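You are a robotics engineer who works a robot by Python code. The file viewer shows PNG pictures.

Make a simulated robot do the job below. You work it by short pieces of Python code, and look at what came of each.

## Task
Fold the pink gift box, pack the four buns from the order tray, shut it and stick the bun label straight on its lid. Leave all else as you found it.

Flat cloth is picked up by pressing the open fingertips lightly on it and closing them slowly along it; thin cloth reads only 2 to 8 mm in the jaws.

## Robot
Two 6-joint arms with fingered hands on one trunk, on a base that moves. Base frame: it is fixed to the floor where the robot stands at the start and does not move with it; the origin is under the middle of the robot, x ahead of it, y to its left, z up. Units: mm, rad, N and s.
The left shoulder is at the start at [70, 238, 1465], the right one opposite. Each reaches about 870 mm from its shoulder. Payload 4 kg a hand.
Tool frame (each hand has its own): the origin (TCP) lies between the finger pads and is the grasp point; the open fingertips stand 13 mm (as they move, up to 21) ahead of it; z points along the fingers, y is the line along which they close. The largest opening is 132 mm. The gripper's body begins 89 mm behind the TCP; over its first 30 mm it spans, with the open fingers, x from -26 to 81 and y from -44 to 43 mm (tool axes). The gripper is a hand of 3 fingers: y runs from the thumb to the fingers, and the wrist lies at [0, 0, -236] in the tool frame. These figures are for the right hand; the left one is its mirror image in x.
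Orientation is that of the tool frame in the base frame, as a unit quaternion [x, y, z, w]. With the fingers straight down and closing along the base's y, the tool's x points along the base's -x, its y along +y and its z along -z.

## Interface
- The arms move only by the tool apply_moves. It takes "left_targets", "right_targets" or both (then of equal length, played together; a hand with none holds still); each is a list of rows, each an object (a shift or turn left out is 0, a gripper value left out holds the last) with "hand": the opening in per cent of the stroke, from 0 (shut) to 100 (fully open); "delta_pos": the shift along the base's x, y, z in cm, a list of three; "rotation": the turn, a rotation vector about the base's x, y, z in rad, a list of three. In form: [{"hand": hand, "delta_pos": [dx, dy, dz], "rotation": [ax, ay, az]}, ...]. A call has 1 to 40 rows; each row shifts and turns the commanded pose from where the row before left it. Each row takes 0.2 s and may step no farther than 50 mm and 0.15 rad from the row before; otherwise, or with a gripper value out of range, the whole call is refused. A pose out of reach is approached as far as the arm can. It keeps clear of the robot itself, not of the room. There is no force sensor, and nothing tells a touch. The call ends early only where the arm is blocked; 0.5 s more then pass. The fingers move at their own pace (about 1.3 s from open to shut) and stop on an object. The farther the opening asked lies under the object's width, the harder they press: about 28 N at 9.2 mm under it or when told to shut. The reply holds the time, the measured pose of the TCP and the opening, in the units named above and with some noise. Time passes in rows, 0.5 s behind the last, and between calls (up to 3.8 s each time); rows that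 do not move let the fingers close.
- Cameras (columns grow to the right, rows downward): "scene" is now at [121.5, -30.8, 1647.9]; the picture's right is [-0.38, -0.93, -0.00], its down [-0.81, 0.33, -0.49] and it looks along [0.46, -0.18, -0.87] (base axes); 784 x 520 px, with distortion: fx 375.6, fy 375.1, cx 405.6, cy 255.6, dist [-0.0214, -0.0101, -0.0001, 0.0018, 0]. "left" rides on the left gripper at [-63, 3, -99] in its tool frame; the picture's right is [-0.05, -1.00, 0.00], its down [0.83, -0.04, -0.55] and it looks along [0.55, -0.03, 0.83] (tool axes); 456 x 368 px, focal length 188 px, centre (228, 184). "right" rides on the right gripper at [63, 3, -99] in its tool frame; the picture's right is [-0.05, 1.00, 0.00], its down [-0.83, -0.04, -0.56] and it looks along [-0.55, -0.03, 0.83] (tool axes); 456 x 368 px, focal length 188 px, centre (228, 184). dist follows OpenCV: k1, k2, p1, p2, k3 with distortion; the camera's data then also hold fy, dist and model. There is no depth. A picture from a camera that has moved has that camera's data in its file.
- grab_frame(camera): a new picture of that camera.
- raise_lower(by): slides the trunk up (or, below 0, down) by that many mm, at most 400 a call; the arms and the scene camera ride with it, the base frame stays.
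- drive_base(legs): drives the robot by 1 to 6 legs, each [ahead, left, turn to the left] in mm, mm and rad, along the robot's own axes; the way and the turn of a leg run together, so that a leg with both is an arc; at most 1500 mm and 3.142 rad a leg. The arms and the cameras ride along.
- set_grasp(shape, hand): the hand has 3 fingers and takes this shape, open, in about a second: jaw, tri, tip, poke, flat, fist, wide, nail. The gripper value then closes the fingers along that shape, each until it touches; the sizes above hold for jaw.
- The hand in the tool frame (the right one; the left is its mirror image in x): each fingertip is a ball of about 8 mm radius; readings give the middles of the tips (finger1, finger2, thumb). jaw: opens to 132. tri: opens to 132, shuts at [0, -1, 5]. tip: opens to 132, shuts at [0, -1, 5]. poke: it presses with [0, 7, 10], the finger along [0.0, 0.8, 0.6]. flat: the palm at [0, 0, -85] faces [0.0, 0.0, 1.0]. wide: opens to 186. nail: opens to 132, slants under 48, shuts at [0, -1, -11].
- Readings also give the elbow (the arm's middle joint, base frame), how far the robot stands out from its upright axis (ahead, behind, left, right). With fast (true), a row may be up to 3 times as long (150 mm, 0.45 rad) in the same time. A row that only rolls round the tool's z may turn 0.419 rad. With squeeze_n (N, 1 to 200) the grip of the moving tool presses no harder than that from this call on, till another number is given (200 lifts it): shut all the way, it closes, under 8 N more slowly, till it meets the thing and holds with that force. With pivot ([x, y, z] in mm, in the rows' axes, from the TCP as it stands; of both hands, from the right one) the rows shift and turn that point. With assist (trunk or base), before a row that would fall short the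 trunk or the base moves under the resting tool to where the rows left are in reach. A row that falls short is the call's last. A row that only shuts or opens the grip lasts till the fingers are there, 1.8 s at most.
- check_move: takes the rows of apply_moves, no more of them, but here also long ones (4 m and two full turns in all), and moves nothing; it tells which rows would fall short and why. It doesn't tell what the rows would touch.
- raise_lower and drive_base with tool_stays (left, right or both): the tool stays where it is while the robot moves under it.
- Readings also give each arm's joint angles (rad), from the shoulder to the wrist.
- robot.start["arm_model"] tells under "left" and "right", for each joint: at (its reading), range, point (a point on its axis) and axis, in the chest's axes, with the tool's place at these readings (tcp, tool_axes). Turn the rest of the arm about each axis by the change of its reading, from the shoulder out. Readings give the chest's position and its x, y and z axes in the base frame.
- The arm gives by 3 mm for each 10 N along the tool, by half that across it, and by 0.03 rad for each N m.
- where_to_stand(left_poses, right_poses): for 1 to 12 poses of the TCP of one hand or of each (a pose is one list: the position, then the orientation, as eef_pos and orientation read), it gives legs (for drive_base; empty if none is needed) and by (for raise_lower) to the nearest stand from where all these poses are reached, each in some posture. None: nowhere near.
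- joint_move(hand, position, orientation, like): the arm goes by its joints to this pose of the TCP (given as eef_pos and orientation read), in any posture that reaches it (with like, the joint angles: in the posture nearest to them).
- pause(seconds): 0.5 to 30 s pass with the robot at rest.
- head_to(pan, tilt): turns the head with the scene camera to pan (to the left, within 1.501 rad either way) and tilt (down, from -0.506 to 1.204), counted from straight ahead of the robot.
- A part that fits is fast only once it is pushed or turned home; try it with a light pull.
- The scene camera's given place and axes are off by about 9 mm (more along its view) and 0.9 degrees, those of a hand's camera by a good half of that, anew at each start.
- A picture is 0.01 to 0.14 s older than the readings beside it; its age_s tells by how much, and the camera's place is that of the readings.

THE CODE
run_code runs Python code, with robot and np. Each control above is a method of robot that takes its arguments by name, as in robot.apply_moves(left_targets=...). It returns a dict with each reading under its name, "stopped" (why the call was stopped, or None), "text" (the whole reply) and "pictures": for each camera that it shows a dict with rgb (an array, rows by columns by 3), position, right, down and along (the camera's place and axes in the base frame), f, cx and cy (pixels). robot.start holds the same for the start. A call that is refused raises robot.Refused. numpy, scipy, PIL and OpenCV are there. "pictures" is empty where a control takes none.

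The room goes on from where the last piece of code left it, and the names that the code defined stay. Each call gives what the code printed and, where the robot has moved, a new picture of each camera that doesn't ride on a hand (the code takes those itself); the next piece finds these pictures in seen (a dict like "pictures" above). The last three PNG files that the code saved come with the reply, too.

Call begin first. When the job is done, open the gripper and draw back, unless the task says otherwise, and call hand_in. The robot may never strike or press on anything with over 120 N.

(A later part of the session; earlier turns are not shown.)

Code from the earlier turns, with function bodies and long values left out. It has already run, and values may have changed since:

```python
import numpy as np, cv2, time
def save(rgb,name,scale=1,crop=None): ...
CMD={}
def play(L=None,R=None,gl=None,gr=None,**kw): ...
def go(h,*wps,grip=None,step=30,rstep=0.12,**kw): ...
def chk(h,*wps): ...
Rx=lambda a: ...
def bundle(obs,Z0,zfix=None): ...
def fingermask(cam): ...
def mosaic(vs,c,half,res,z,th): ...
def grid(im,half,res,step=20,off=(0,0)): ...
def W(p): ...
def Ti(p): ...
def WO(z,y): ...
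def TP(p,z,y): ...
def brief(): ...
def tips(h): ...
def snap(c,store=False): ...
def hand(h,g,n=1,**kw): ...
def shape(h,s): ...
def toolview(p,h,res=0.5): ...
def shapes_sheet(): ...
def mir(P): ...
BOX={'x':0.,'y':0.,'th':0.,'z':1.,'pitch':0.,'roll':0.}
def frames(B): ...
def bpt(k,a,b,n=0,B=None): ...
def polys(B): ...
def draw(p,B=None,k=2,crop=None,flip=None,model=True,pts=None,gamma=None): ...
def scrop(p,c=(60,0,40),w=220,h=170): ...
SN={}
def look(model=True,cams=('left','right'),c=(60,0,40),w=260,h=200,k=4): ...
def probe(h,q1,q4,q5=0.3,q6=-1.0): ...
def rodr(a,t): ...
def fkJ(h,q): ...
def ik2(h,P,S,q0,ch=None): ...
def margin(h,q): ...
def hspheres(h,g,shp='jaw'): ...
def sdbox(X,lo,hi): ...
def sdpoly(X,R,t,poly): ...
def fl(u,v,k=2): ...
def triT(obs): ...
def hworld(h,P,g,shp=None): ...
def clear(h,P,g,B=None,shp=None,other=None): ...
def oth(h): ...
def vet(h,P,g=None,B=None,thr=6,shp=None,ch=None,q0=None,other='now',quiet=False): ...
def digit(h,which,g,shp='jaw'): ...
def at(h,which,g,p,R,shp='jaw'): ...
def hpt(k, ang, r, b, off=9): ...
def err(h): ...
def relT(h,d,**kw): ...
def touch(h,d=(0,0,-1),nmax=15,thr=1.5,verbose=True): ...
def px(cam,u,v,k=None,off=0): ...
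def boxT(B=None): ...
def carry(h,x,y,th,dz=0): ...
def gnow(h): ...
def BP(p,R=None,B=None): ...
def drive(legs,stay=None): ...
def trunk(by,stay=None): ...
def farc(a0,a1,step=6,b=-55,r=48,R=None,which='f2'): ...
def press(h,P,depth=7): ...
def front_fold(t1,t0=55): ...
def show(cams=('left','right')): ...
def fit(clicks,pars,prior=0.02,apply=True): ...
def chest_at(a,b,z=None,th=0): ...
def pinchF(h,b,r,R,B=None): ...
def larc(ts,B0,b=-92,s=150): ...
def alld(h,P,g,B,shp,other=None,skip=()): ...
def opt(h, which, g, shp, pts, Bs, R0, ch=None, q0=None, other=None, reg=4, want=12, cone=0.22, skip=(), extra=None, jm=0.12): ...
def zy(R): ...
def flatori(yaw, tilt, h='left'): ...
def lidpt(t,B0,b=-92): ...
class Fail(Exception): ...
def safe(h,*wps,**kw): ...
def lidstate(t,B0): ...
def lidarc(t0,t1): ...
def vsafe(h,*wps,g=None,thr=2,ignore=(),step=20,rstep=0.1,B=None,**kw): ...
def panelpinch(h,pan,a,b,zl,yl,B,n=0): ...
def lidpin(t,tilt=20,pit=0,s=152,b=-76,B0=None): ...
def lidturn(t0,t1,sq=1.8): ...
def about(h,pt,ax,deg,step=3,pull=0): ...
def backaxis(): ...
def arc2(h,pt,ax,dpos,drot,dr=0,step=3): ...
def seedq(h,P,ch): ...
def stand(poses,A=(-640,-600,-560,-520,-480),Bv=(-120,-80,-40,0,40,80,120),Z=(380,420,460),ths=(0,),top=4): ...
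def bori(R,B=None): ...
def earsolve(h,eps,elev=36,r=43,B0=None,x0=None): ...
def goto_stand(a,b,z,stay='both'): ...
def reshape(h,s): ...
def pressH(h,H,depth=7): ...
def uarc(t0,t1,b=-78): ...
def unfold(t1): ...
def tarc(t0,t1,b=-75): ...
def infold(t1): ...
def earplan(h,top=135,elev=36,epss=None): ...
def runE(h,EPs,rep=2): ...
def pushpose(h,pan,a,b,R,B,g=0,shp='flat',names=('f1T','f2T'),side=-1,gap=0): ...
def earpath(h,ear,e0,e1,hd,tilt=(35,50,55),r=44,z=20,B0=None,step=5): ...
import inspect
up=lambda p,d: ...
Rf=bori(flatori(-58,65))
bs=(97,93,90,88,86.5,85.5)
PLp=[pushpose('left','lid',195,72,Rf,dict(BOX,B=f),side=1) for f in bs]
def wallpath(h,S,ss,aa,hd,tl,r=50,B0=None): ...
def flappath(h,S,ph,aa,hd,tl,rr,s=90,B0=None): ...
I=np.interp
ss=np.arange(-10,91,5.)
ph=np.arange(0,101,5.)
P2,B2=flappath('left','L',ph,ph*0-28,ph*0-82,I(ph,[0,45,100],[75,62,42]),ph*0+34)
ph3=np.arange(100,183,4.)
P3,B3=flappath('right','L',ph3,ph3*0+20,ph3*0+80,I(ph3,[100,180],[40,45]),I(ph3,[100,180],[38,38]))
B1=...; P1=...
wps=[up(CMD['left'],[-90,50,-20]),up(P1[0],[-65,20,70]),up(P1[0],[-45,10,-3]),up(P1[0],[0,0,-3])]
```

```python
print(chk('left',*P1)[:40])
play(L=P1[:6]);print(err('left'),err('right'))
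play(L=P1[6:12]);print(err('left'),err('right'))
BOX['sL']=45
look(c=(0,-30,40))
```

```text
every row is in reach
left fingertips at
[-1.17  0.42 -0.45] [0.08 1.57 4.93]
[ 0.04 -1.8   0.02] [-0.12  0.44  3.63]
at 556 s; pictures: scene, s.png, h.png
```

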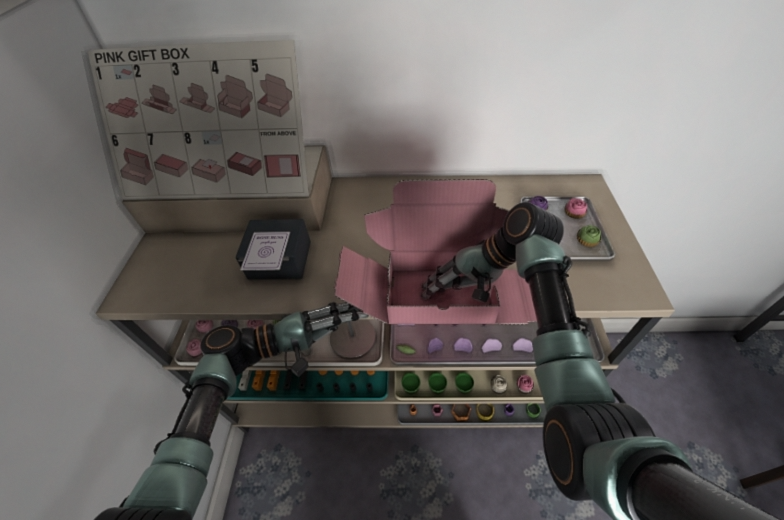

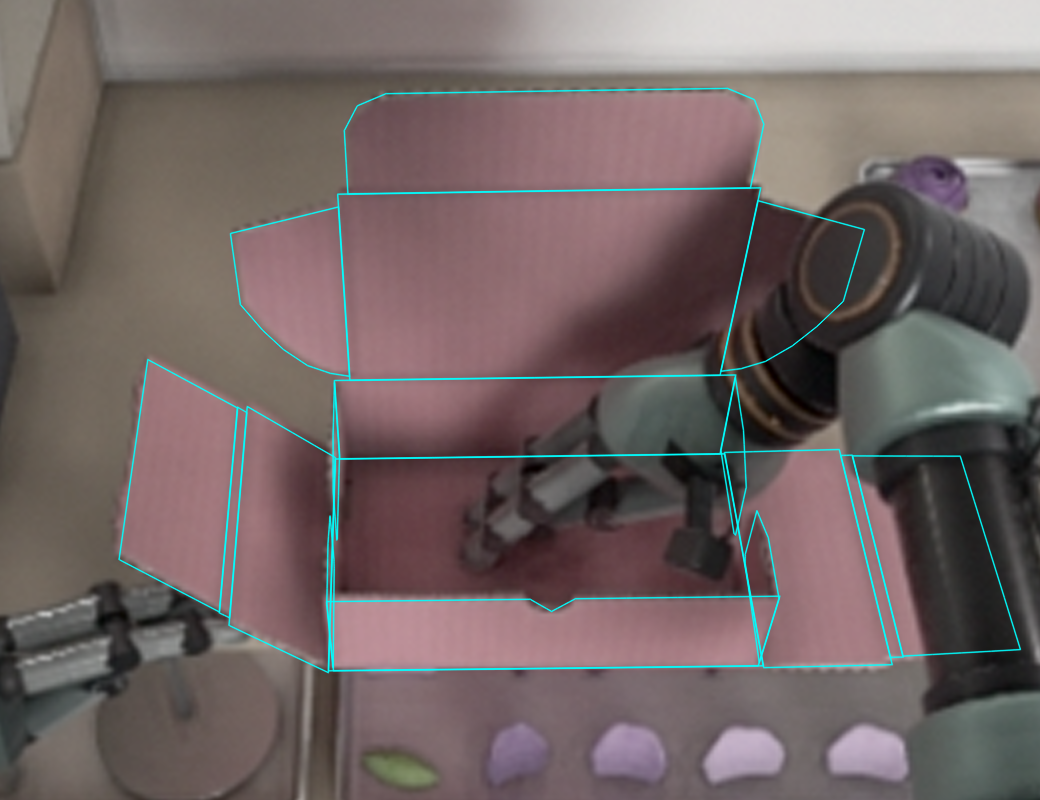

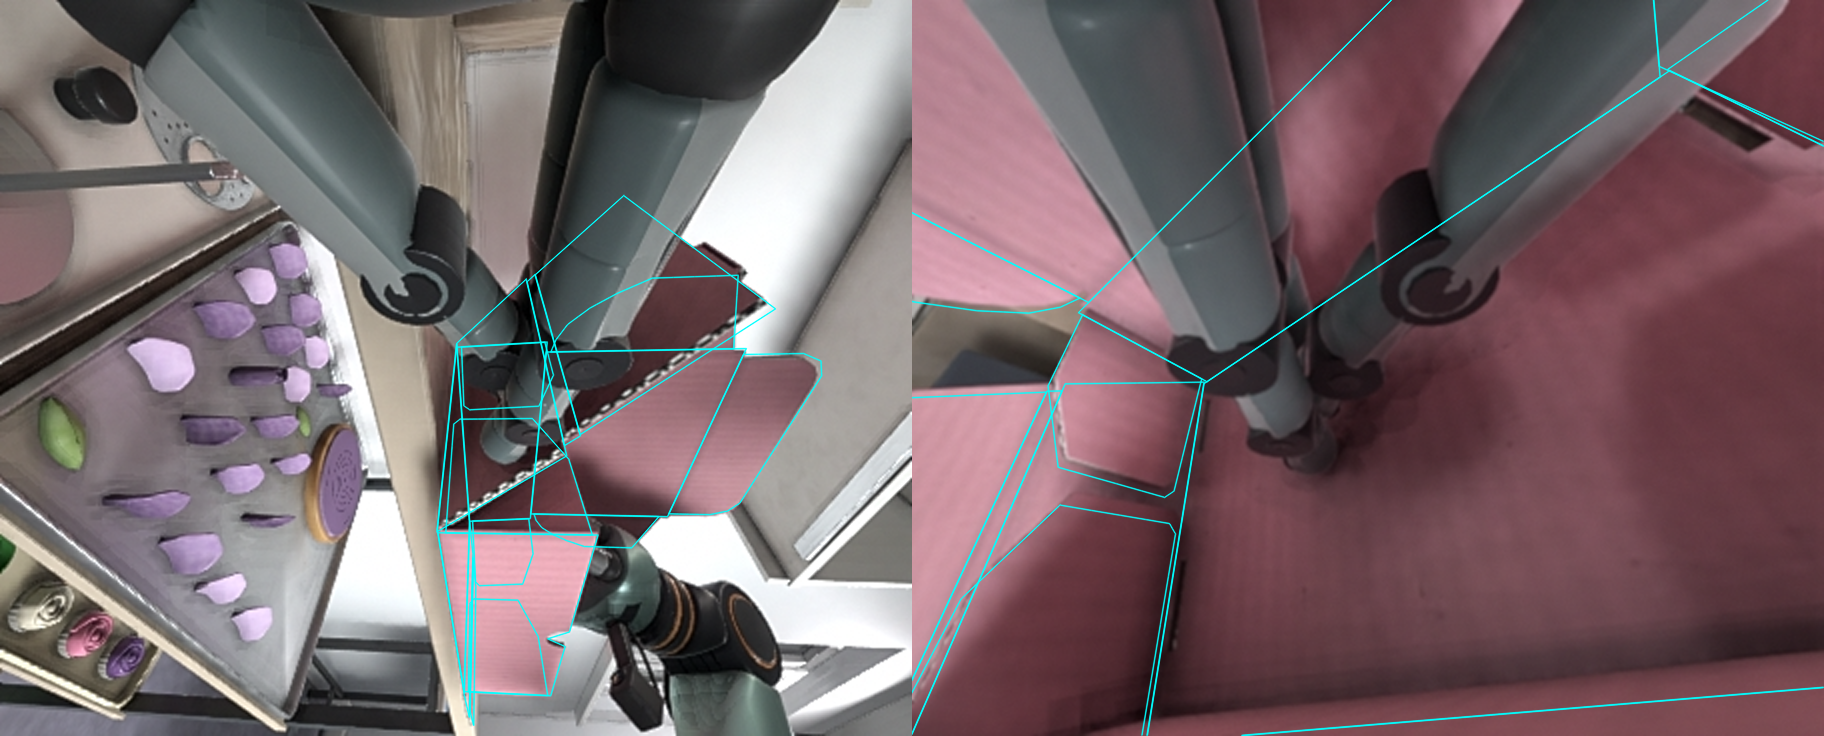

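```python
relT('right',[0,0,-1])
play(L=P1[12:]);print(err('left'),err('right'))
BOX['sL']=90
look(c=(0,-30,40))
```

```text
[ 1.06 -0.51  0.68] [-0.49  0.11  4.43]
at 559 s; pictures: scene, s.png, h.png
```

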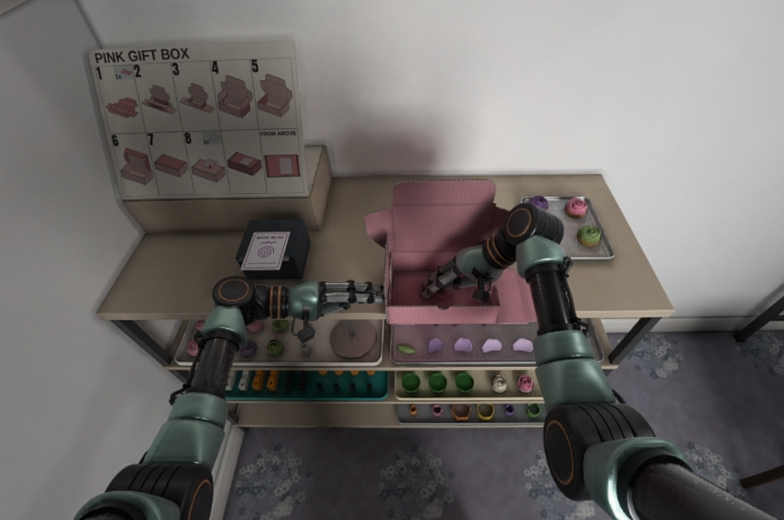

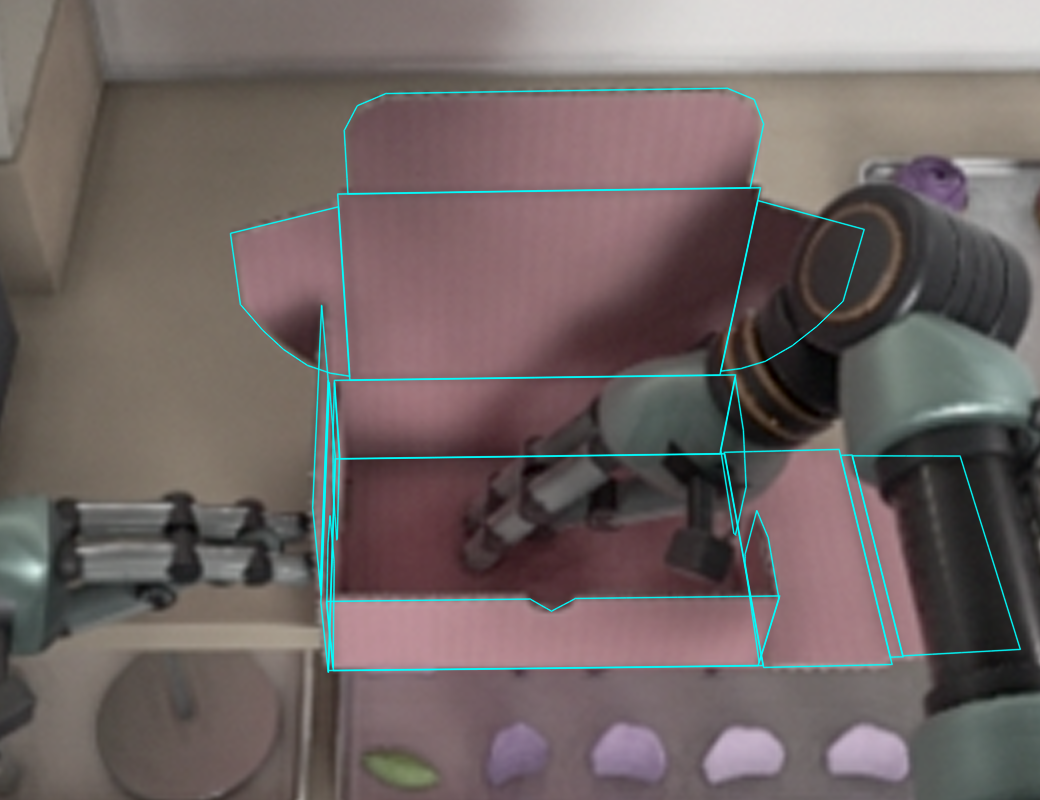

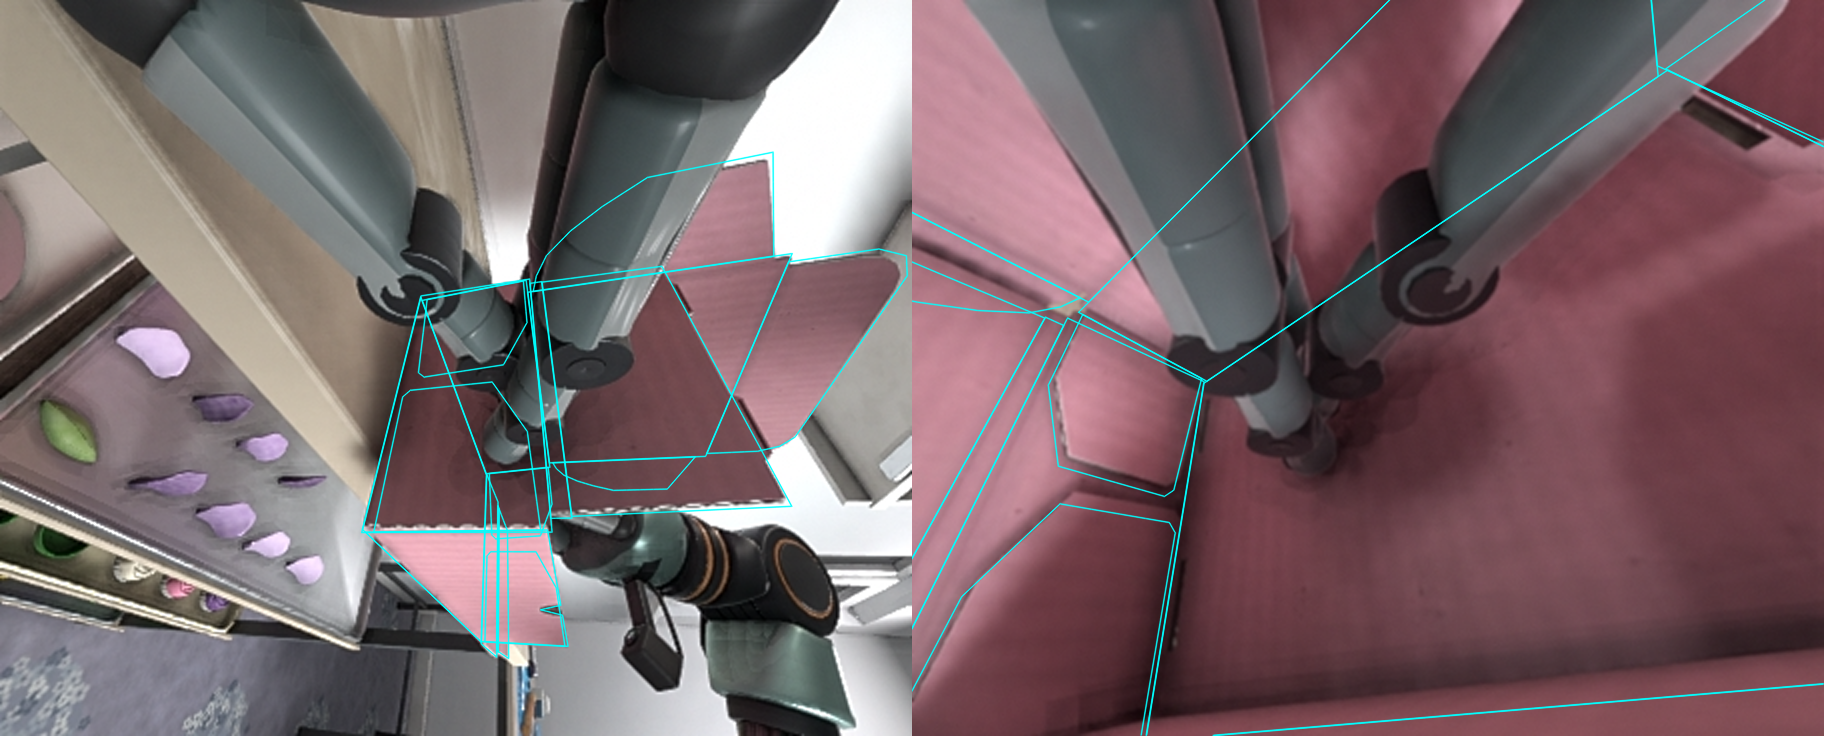

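```python
P2,B2=flappath('left','L',ph,ph*0-28,ph*0-82,I(ph,[0,45,100],[75,62,45]),ph*0+36)
print(chk('left',*P2)[:40])
go('left',up(P2[0],[0,1,0]),step=8)
print(err('left'),err('right'))
play(L=P2[1:12]);print(err('left'),err('right'))
BOX.update(pL=27.5,iL=27.5)
look(c=(-30,10,60),w=180,h=140,k=6)
```

```text
every row is in reach
left fingertips at
[ 0.45 -1.05  0.98] [0.21 1.28 4.93]
[0.   0.61 1.04] [0.01 1.26 4.93]
at 564 s; pictures: scene, s.png, h.png
```

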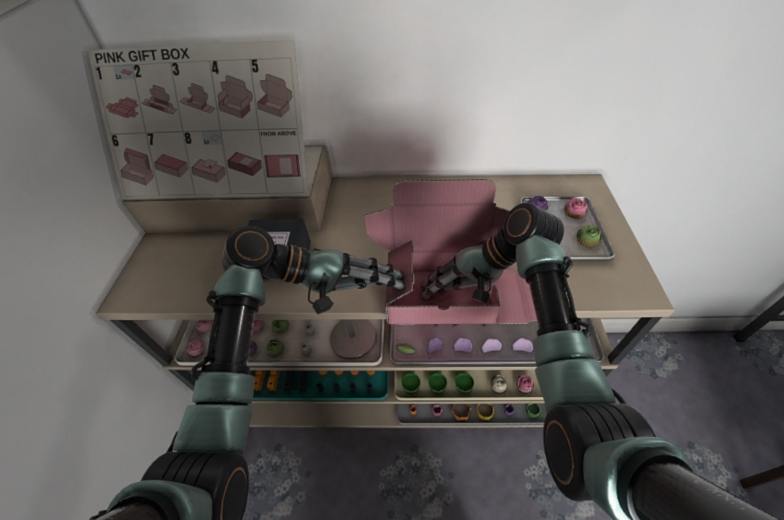

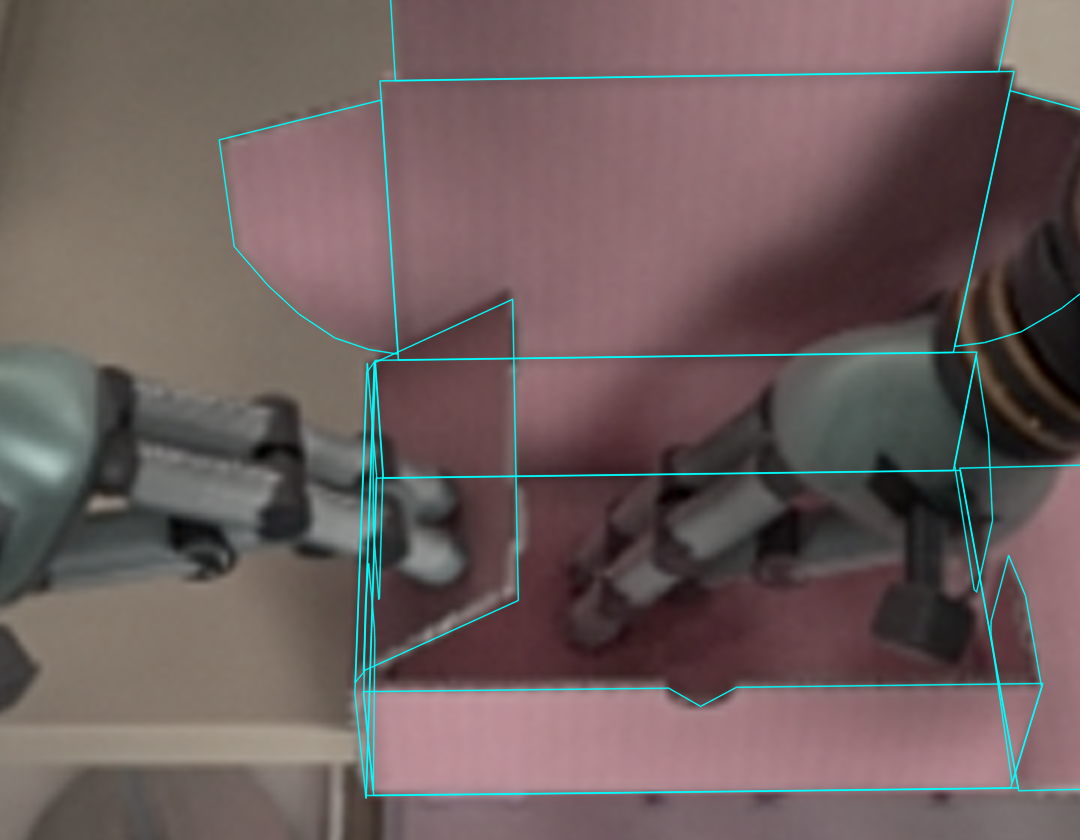

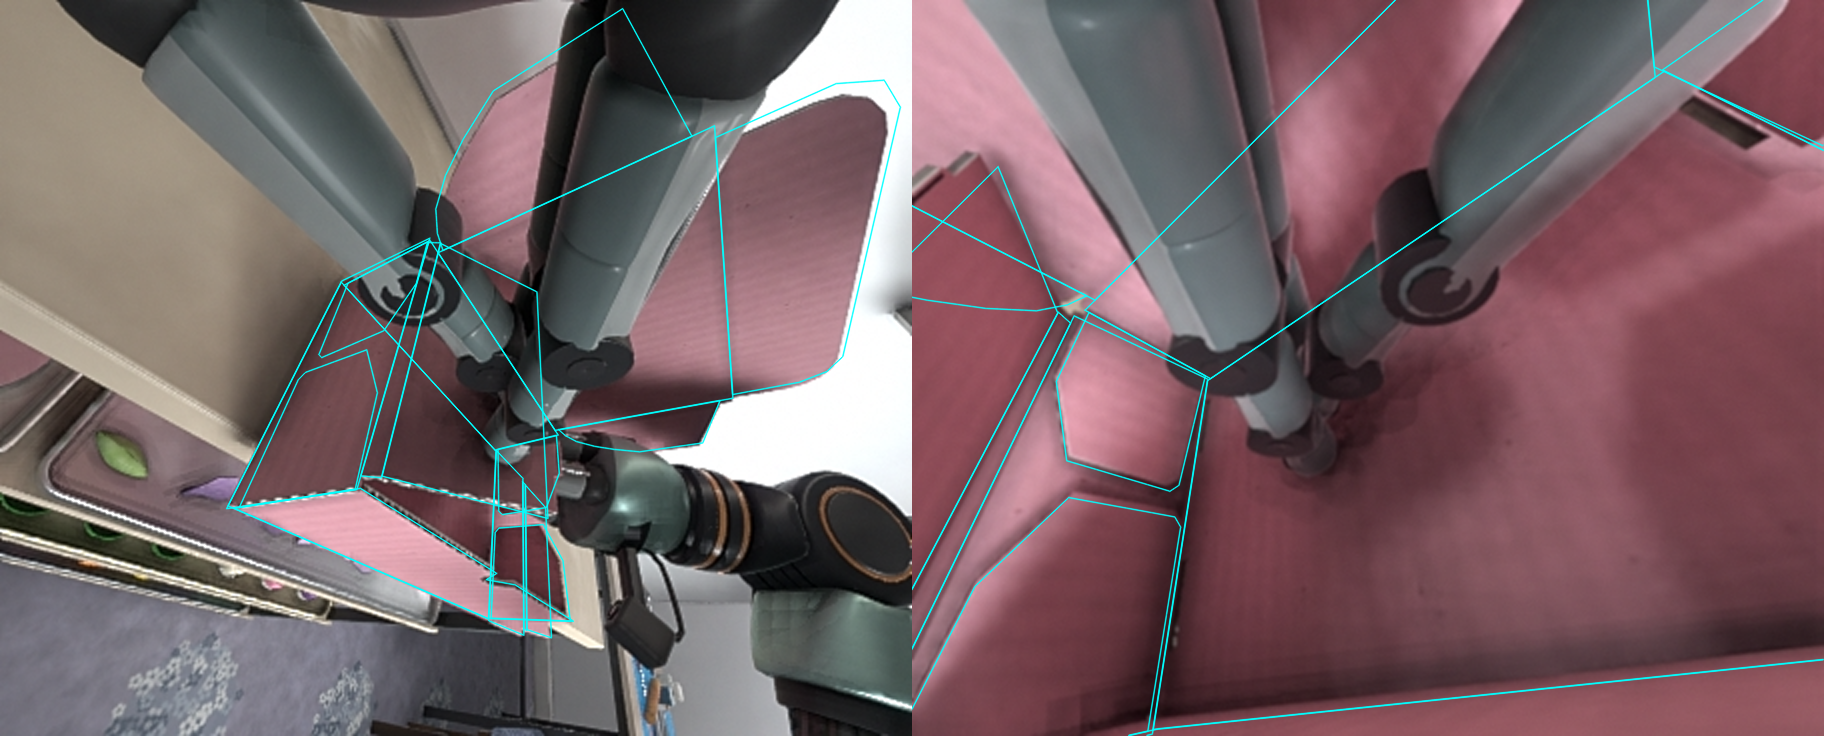

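```python
play(L=P2[12:]);print(err('left'),err('right'))
BOX.update(pL=50,iL=50)
look(c=(-30,10,60),w=180,h=140,k=6)
```

```text
[ 1.45 -1.17  0.15] [0.02 1.16 4.83]
at 566 s; pictures: scene, s.png, h.png
```

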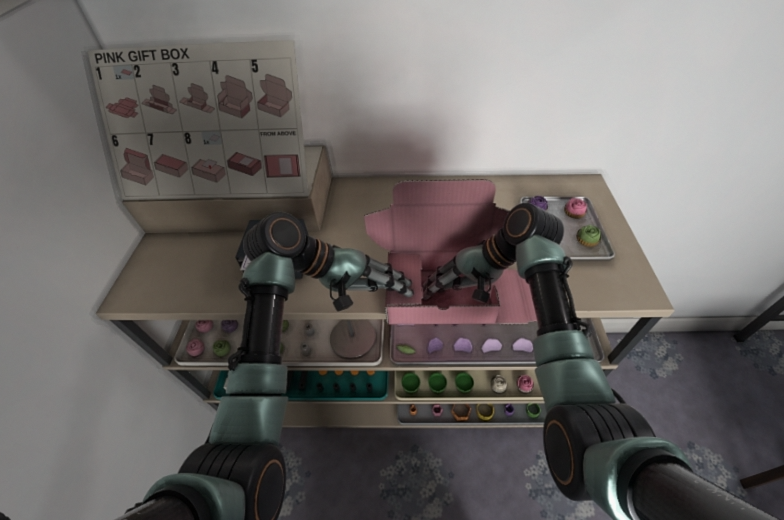

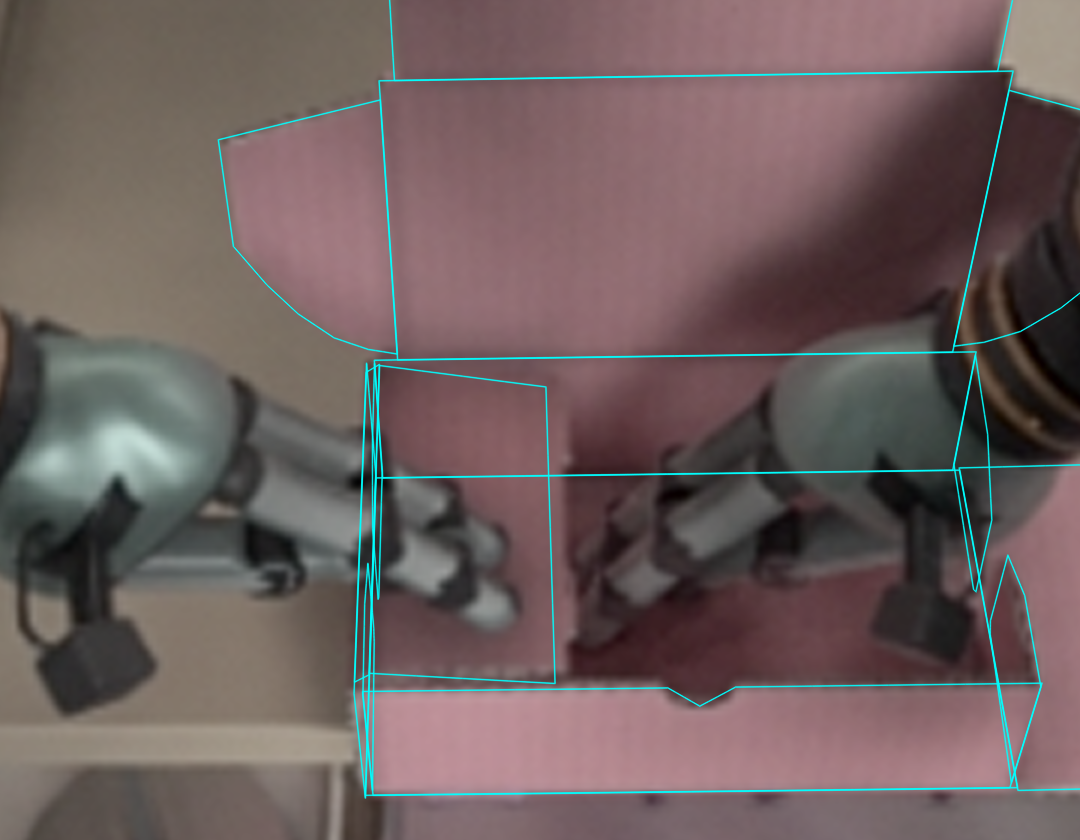

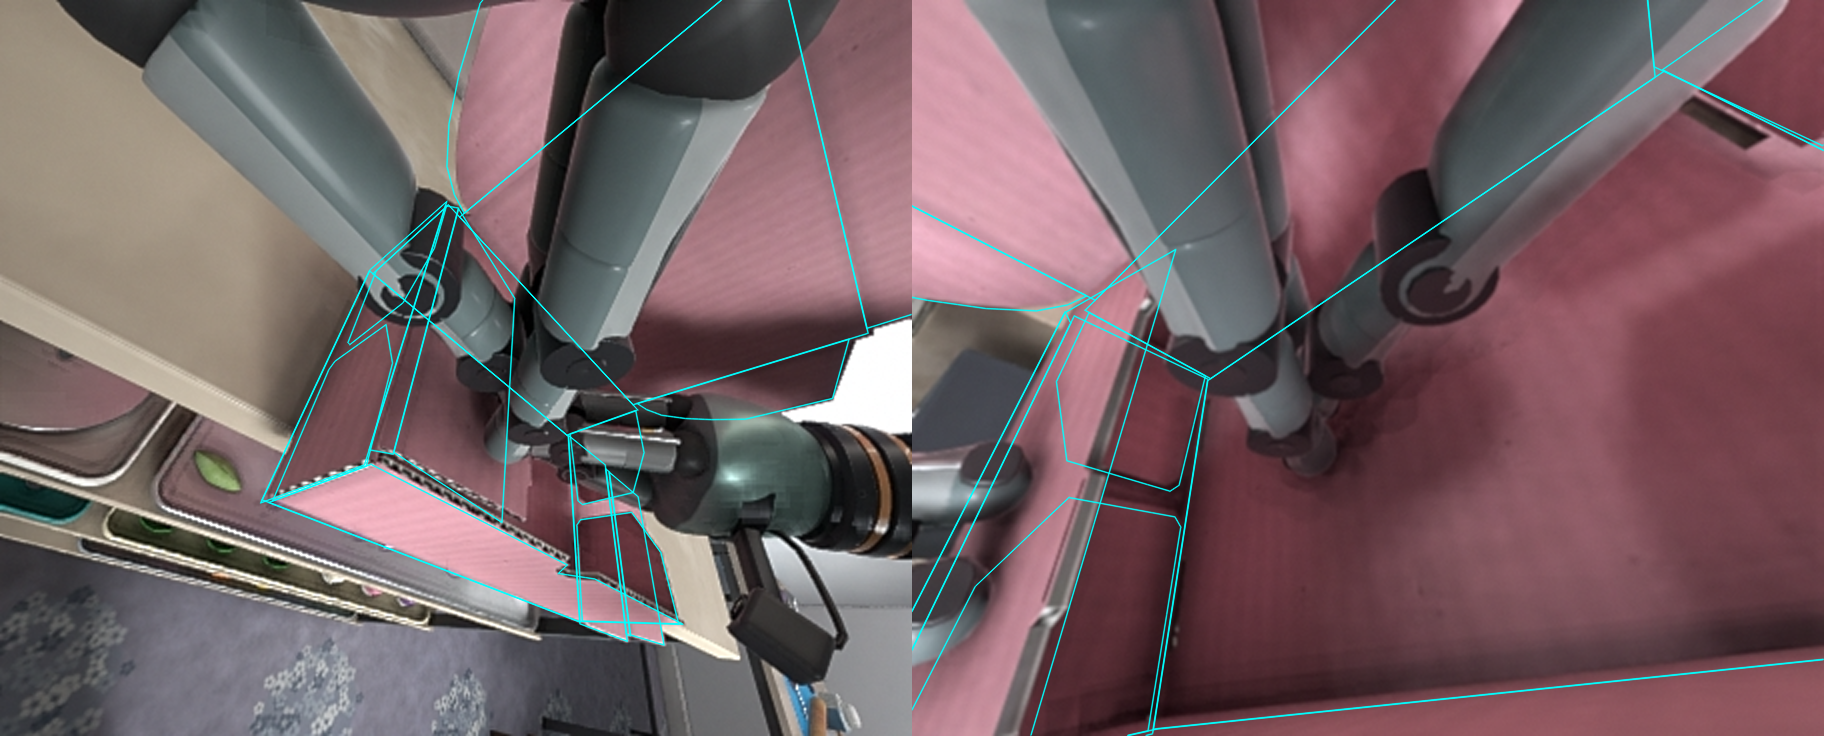

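```python
fit([('scene','iL',-58.5,224.8,567,673),('scene','iL',58.5,224.8,562,372),('left','iL',-58.5,224.8,526,520),('right','iL',58.5,224.8,1143,283),('left','sL',-65,163,372,457)],['sL','pL','iL'])
a=draw(SN['left'],k=6,crop=(120,195,300,290),model=False);b=draw(SN['left'],k=6,crop=(120,195,300,290),model=True)
save(np.vstack([a,b]),'z.png')
```

```text
{'sL': 92.2, 'pL': 34.3, 'iL': 55.5} res [ 1.3  1.7  0.5 28.4  5.7]
at 566 s; pictures: z.png
```

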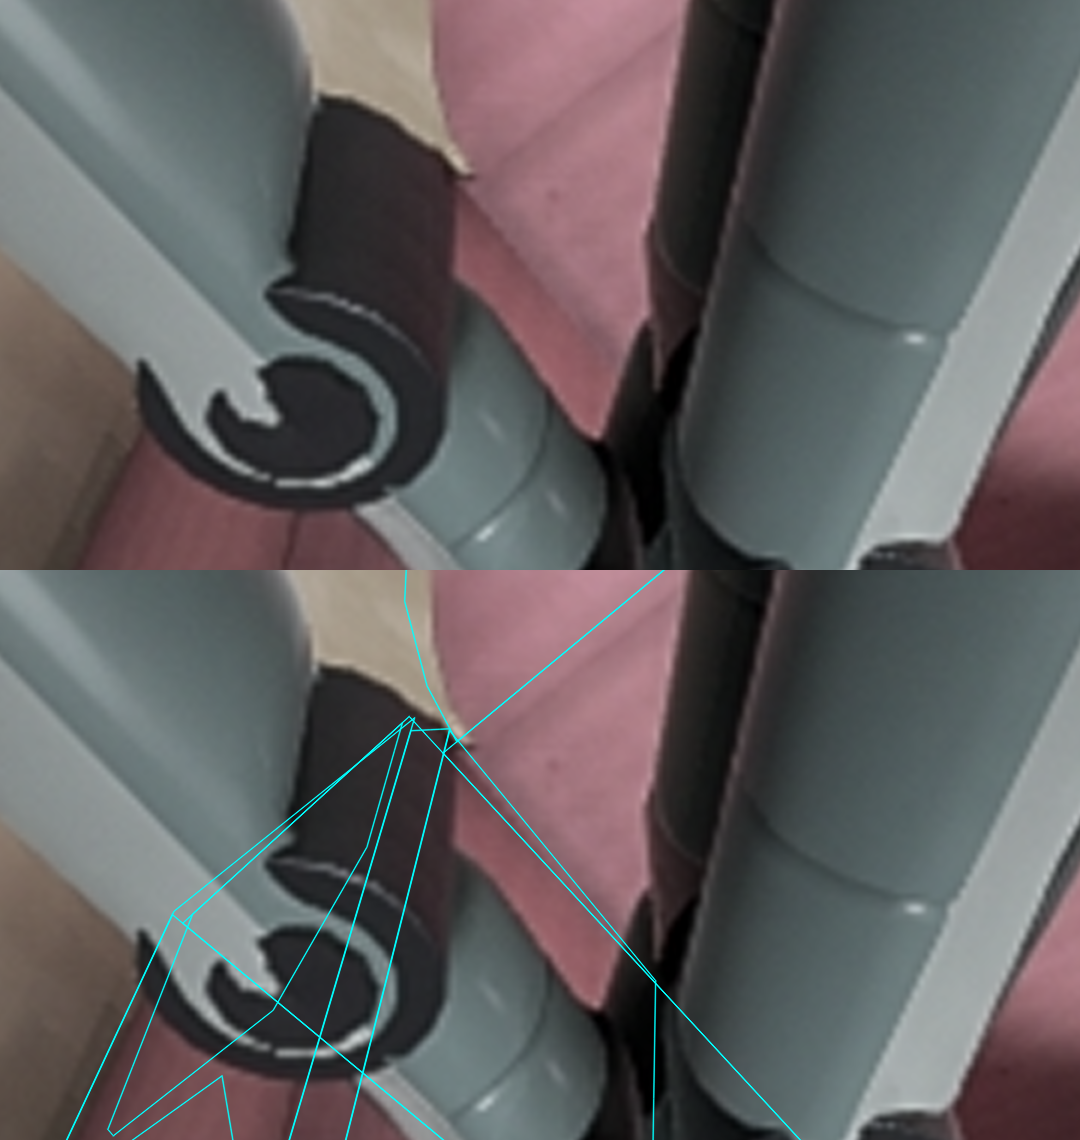

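```python
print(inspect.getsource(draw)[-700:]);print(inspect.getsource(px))
def zoom(cam,u0,v0,u1,v1,k=6,name='z.png',side=False):
    a=px(cam,u0,v0);b=px(cam,u1,v1);cr=tuple(int(round(x)) for x in (min(a[0],b[0]),min(a[1],b[1]),max(a[0],b[0]),max(a[1],b[1])))
    ims=[draw(SN[cam],k=k,crop=cr,model=m) for m in(False,True)]
    save((np.hstack if side else np.vstack)(ims),name)
zoom('left',250,400,610,590)
zoom('right',912,220,1250,736,k=4,name='z2.png',side=True)
```

```text
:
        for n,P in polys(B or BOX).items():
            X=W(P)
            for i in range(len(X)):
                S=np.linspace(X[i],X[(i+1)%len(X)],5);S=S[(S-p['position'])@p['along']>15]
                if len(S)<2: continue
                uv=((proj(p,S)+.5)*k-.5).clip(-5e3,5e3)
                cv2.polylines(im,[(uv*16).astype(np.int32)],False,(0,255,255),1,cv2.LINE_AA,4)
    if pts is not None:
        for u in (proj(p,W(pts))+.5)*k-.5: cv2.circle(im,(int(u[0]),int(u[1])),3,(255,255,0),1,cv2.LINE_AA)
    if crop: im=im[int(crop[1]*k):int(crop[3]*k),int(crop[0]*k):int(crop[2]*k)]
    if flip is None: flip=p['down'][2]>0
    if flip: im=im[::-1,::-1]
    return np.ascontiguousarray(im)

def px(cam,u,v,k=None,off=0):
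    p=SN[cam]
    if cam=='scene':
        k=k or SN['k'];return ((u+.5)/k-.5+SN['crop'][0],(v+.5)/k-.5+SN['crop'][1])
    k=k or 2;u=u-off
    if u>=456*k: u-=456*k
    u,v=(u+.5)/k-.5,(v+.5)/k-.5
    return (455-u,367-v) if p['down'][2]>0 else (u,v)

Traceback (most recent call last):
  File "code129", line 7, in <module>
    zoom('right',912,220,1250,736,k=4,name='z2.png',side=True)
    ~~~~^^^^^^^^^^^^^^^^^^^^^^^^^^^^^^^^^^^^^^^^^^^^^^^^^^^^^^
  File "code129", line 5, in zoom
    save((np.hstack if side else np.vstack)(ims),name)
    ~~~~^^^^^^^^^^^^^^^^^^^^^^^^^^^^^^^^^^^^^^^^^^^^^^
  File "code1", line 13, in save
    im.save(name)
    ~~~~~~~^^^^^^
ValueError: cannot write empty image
at 566 s; pictures: z.png
```

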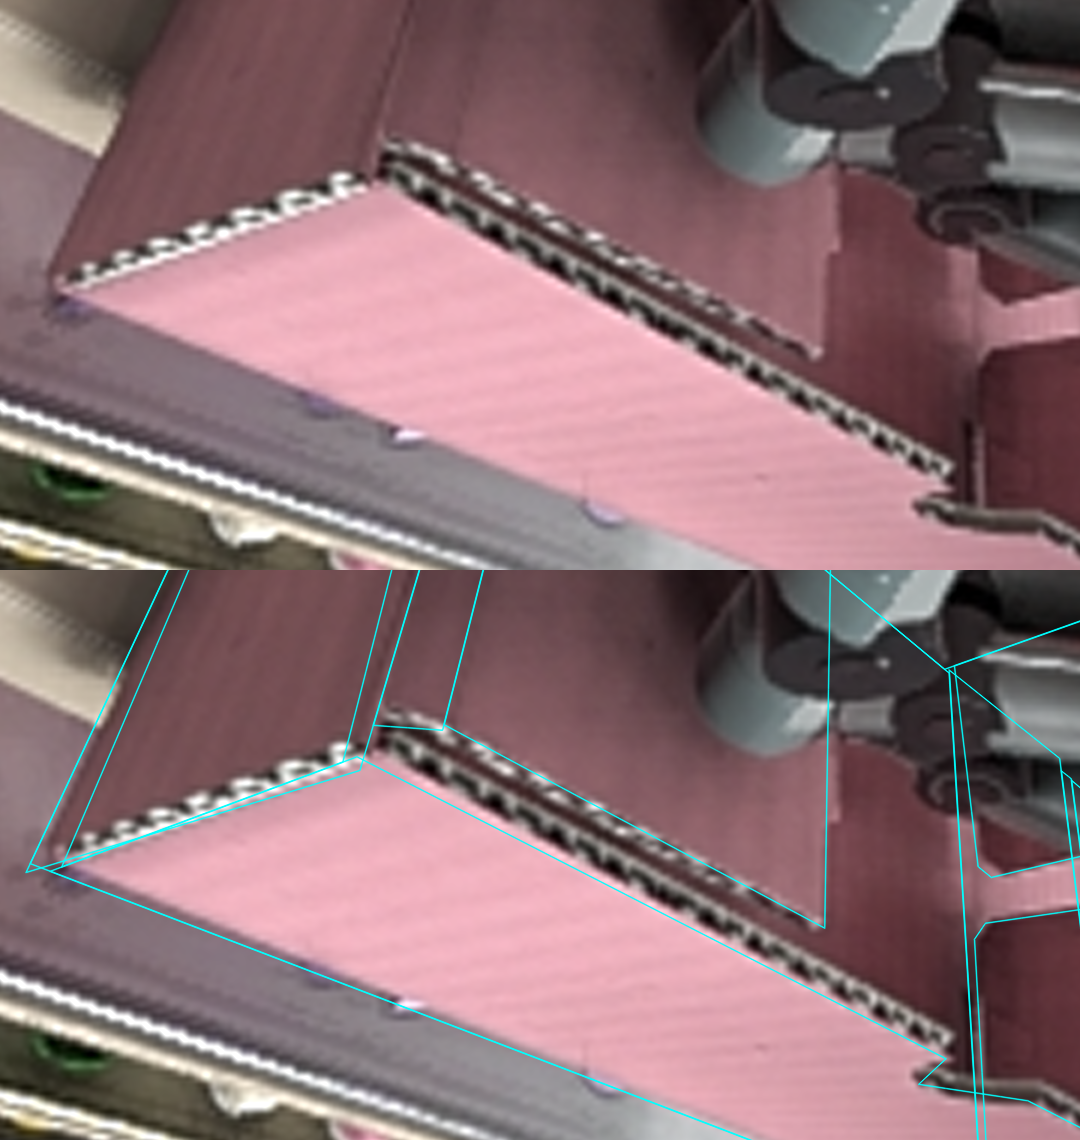

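```python
BOX.update(sL=91,pL=50,iL=44,y=BOX['y']-1.5)
def zoom(cam,u0,v0,u1,v1,k=6,name='z.png',side=False):
    a=px(cam,u0,v0);b=px(cam,u1,v1);cr=tuple(max(0,int(round(x))) for x in (min(a[0],b[0]),min(a[1],b[1]),max(a[0],b[0]),max(a[1],b[1])))
    ims=[draw(SN[cam],k=k,crop=cr,model=m) for m in(False,True)]
    save((np.hstack if side else np.vstack)(ims),name)
relT('right',[0,-1,7],step=2)
relT('right',[0,-12,10],step=8)
ph3=np.arange(94,183,4.)
P3,B3=flappath('right','L',ph3,ph3*0+20,ph3*0+80,I(ph3,[94,180],[43,46]),I(ph3,[94,180],[38,38]))
vsafe('right',up(CMD['right'],[8,-5,65]),up(P3[0],[0,-15,22]),up(P3[0],[0,0,10]),step=15)
brief()
look(c=(-30,10,60),w=180,h=140,k=6)
```

```text
right n 10 ikerr 0.2 margin [1.65 0.1  0.98 2.19 0.18 1.68] dq 0.04 qend [ 0.5  -0.11  1.4   0.63 -1.68 -1.2 ] {}
l [-97.9  52.8  61.9] z [ 0.11 -0.71 -0.7 ] y [ 0.1  -0.69  0.71] w 0.0 err [ 1.9 -1.6 -0.4] 0.01 j [ 0.35 -0.12  1.57  0.68 -1.72 -1.23]
r [-54.2  -1.8  77.6] z [ 0.11  0.67 -0.73] y [0.12 0.72 0.68] w 0.0 err [-1.7  2.8  0.6] 0.002 j [ 0.49 -0.13  1.42  0.62 -1.69 -1.2 ]
at 571 s; pictures: scene, s.png, h.png
```

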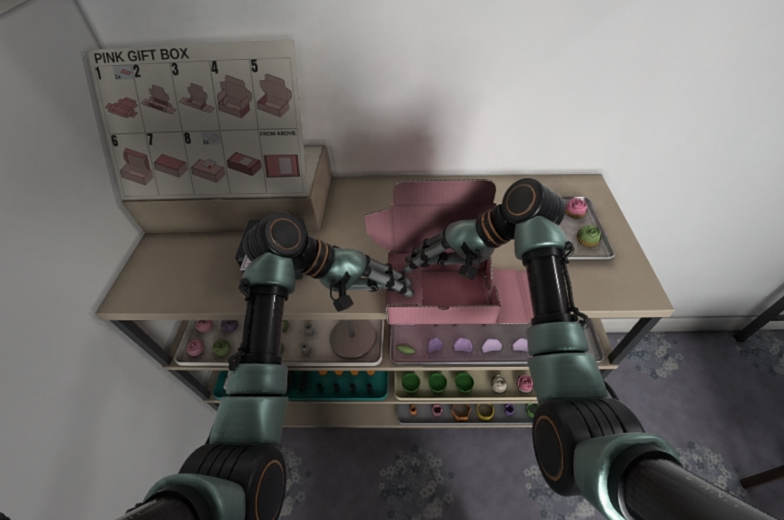

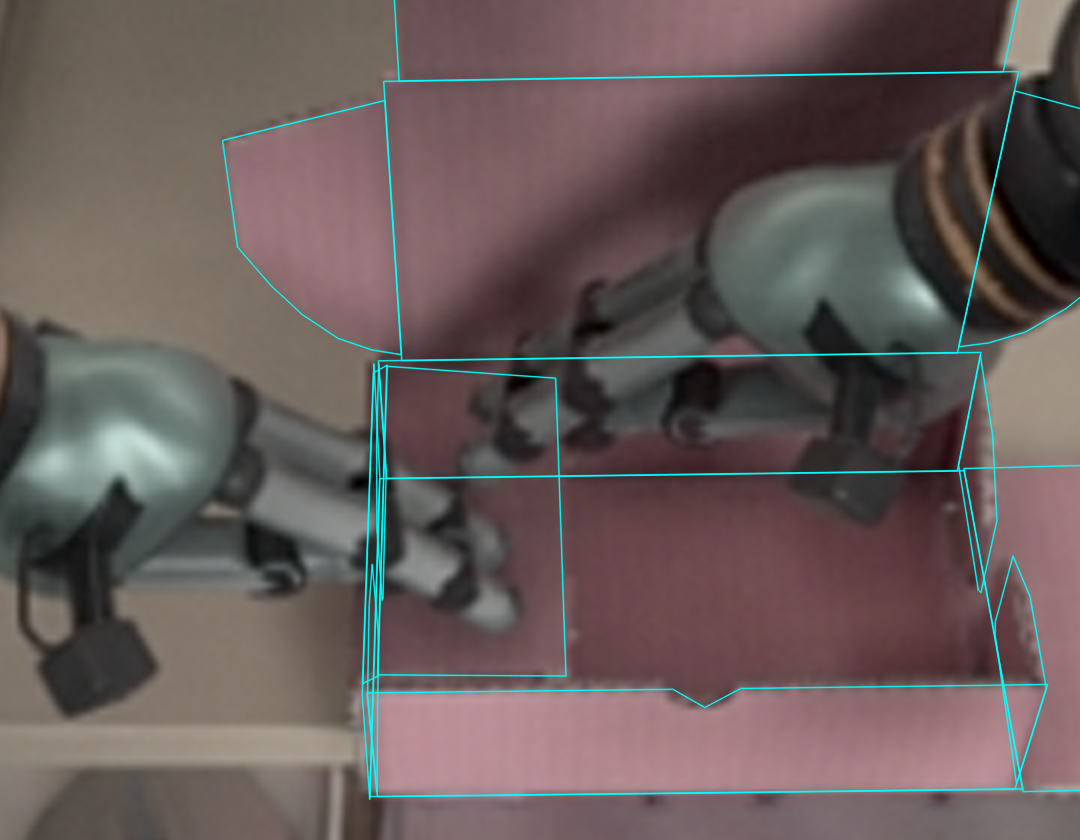

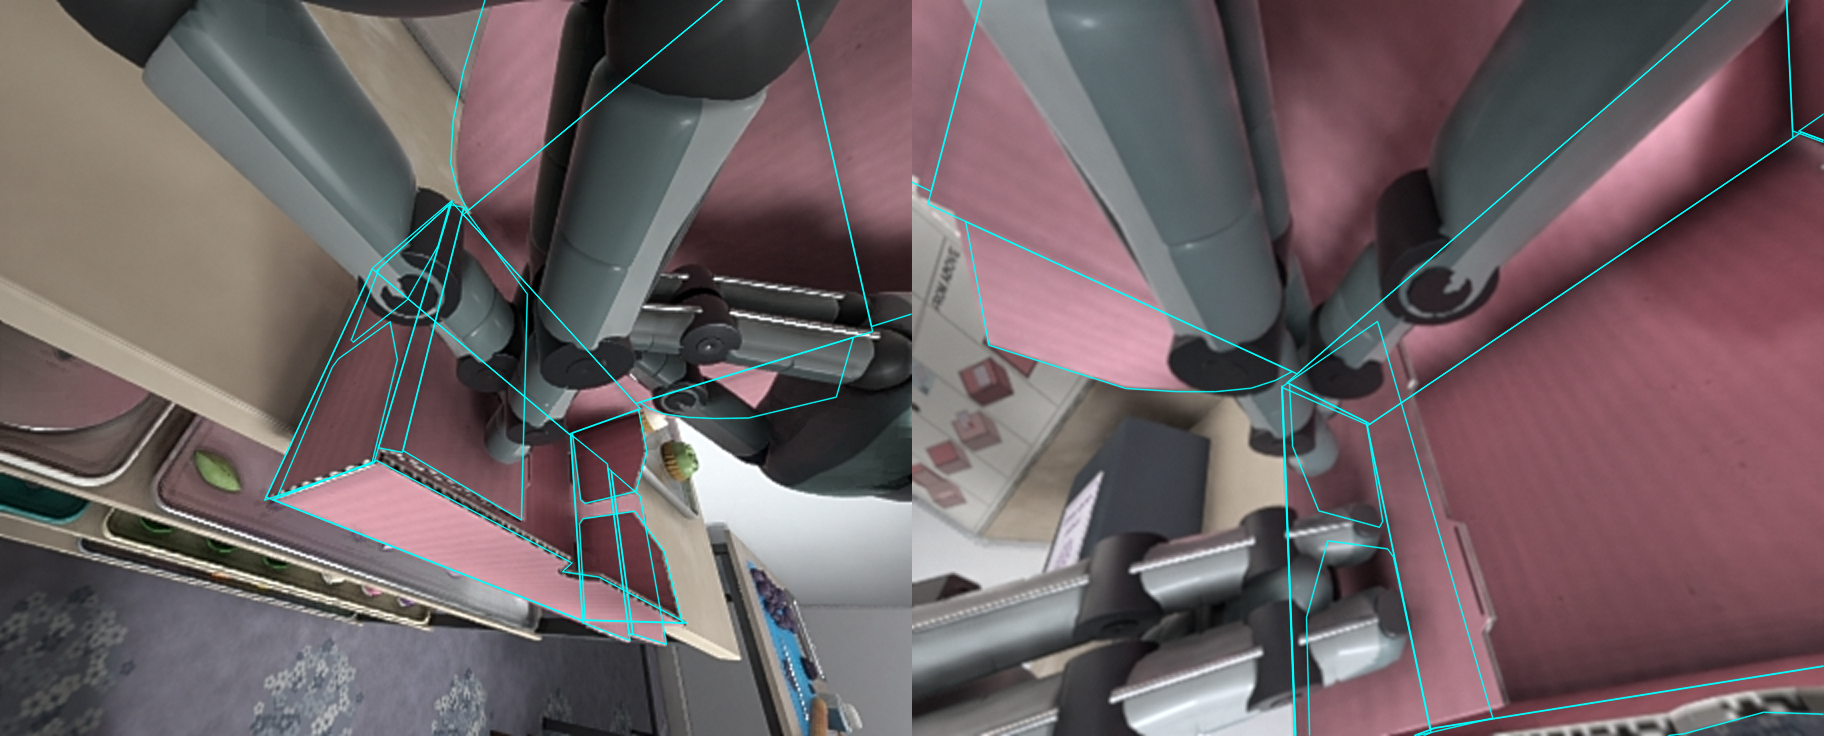

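```python
go('right',P3[0],step=3);play(R=P3[1:4]);print(err('right'),err('left'))
BOX.update(sL=90,pL=53,iL=53)
SUP=wallpath('left','L',[90],[-5],[84],[68],r=44)[0][0]
wps=[up(CMD['left'],[0,6,12]),up(SUP,[-10,22,38]),up(SUP,[0,14,0]),up(SUP,[0,5,0])]
vsafe('left',*wps,step=12,thr=-3)
brief()
look(c=(-30,10,60),w=180,h=140,k=6)
```

```text
[-1.11  1.52  1.14] [ 0.7  -1.74 -0.65]
left n 13 ikerr 0.1 margin [1.51 0.07 0.74 1.52 0.26 1.4 ] dq 0.12 qend [ 0.42  0.12  1.1   1.29 -1.51 -1.59] {'sL': (5.0, 'f1T', 12)}
l [-74.3 105.8  28.3] z [ 0.1  -0.92 -0.37] y [ 0.04 -0.37  0.93] w 0.0 err [ 1.4  0.3 -0.1] 0.006 j [ 0.42  0.13  1.11  1.31 -1.52 -1.59]
r [-53.7  -3.9  59.5] z [ 0.11  0.68 -0.72] y [0.12 0.71 0.69] w 0.0 err [-1.2  1.6  0.9] 0.006 j [ 0.48 -0.12  1.39  0.64 -1.65 -1.23]
at 576 s; pictures: scene, s.png, h.png
```

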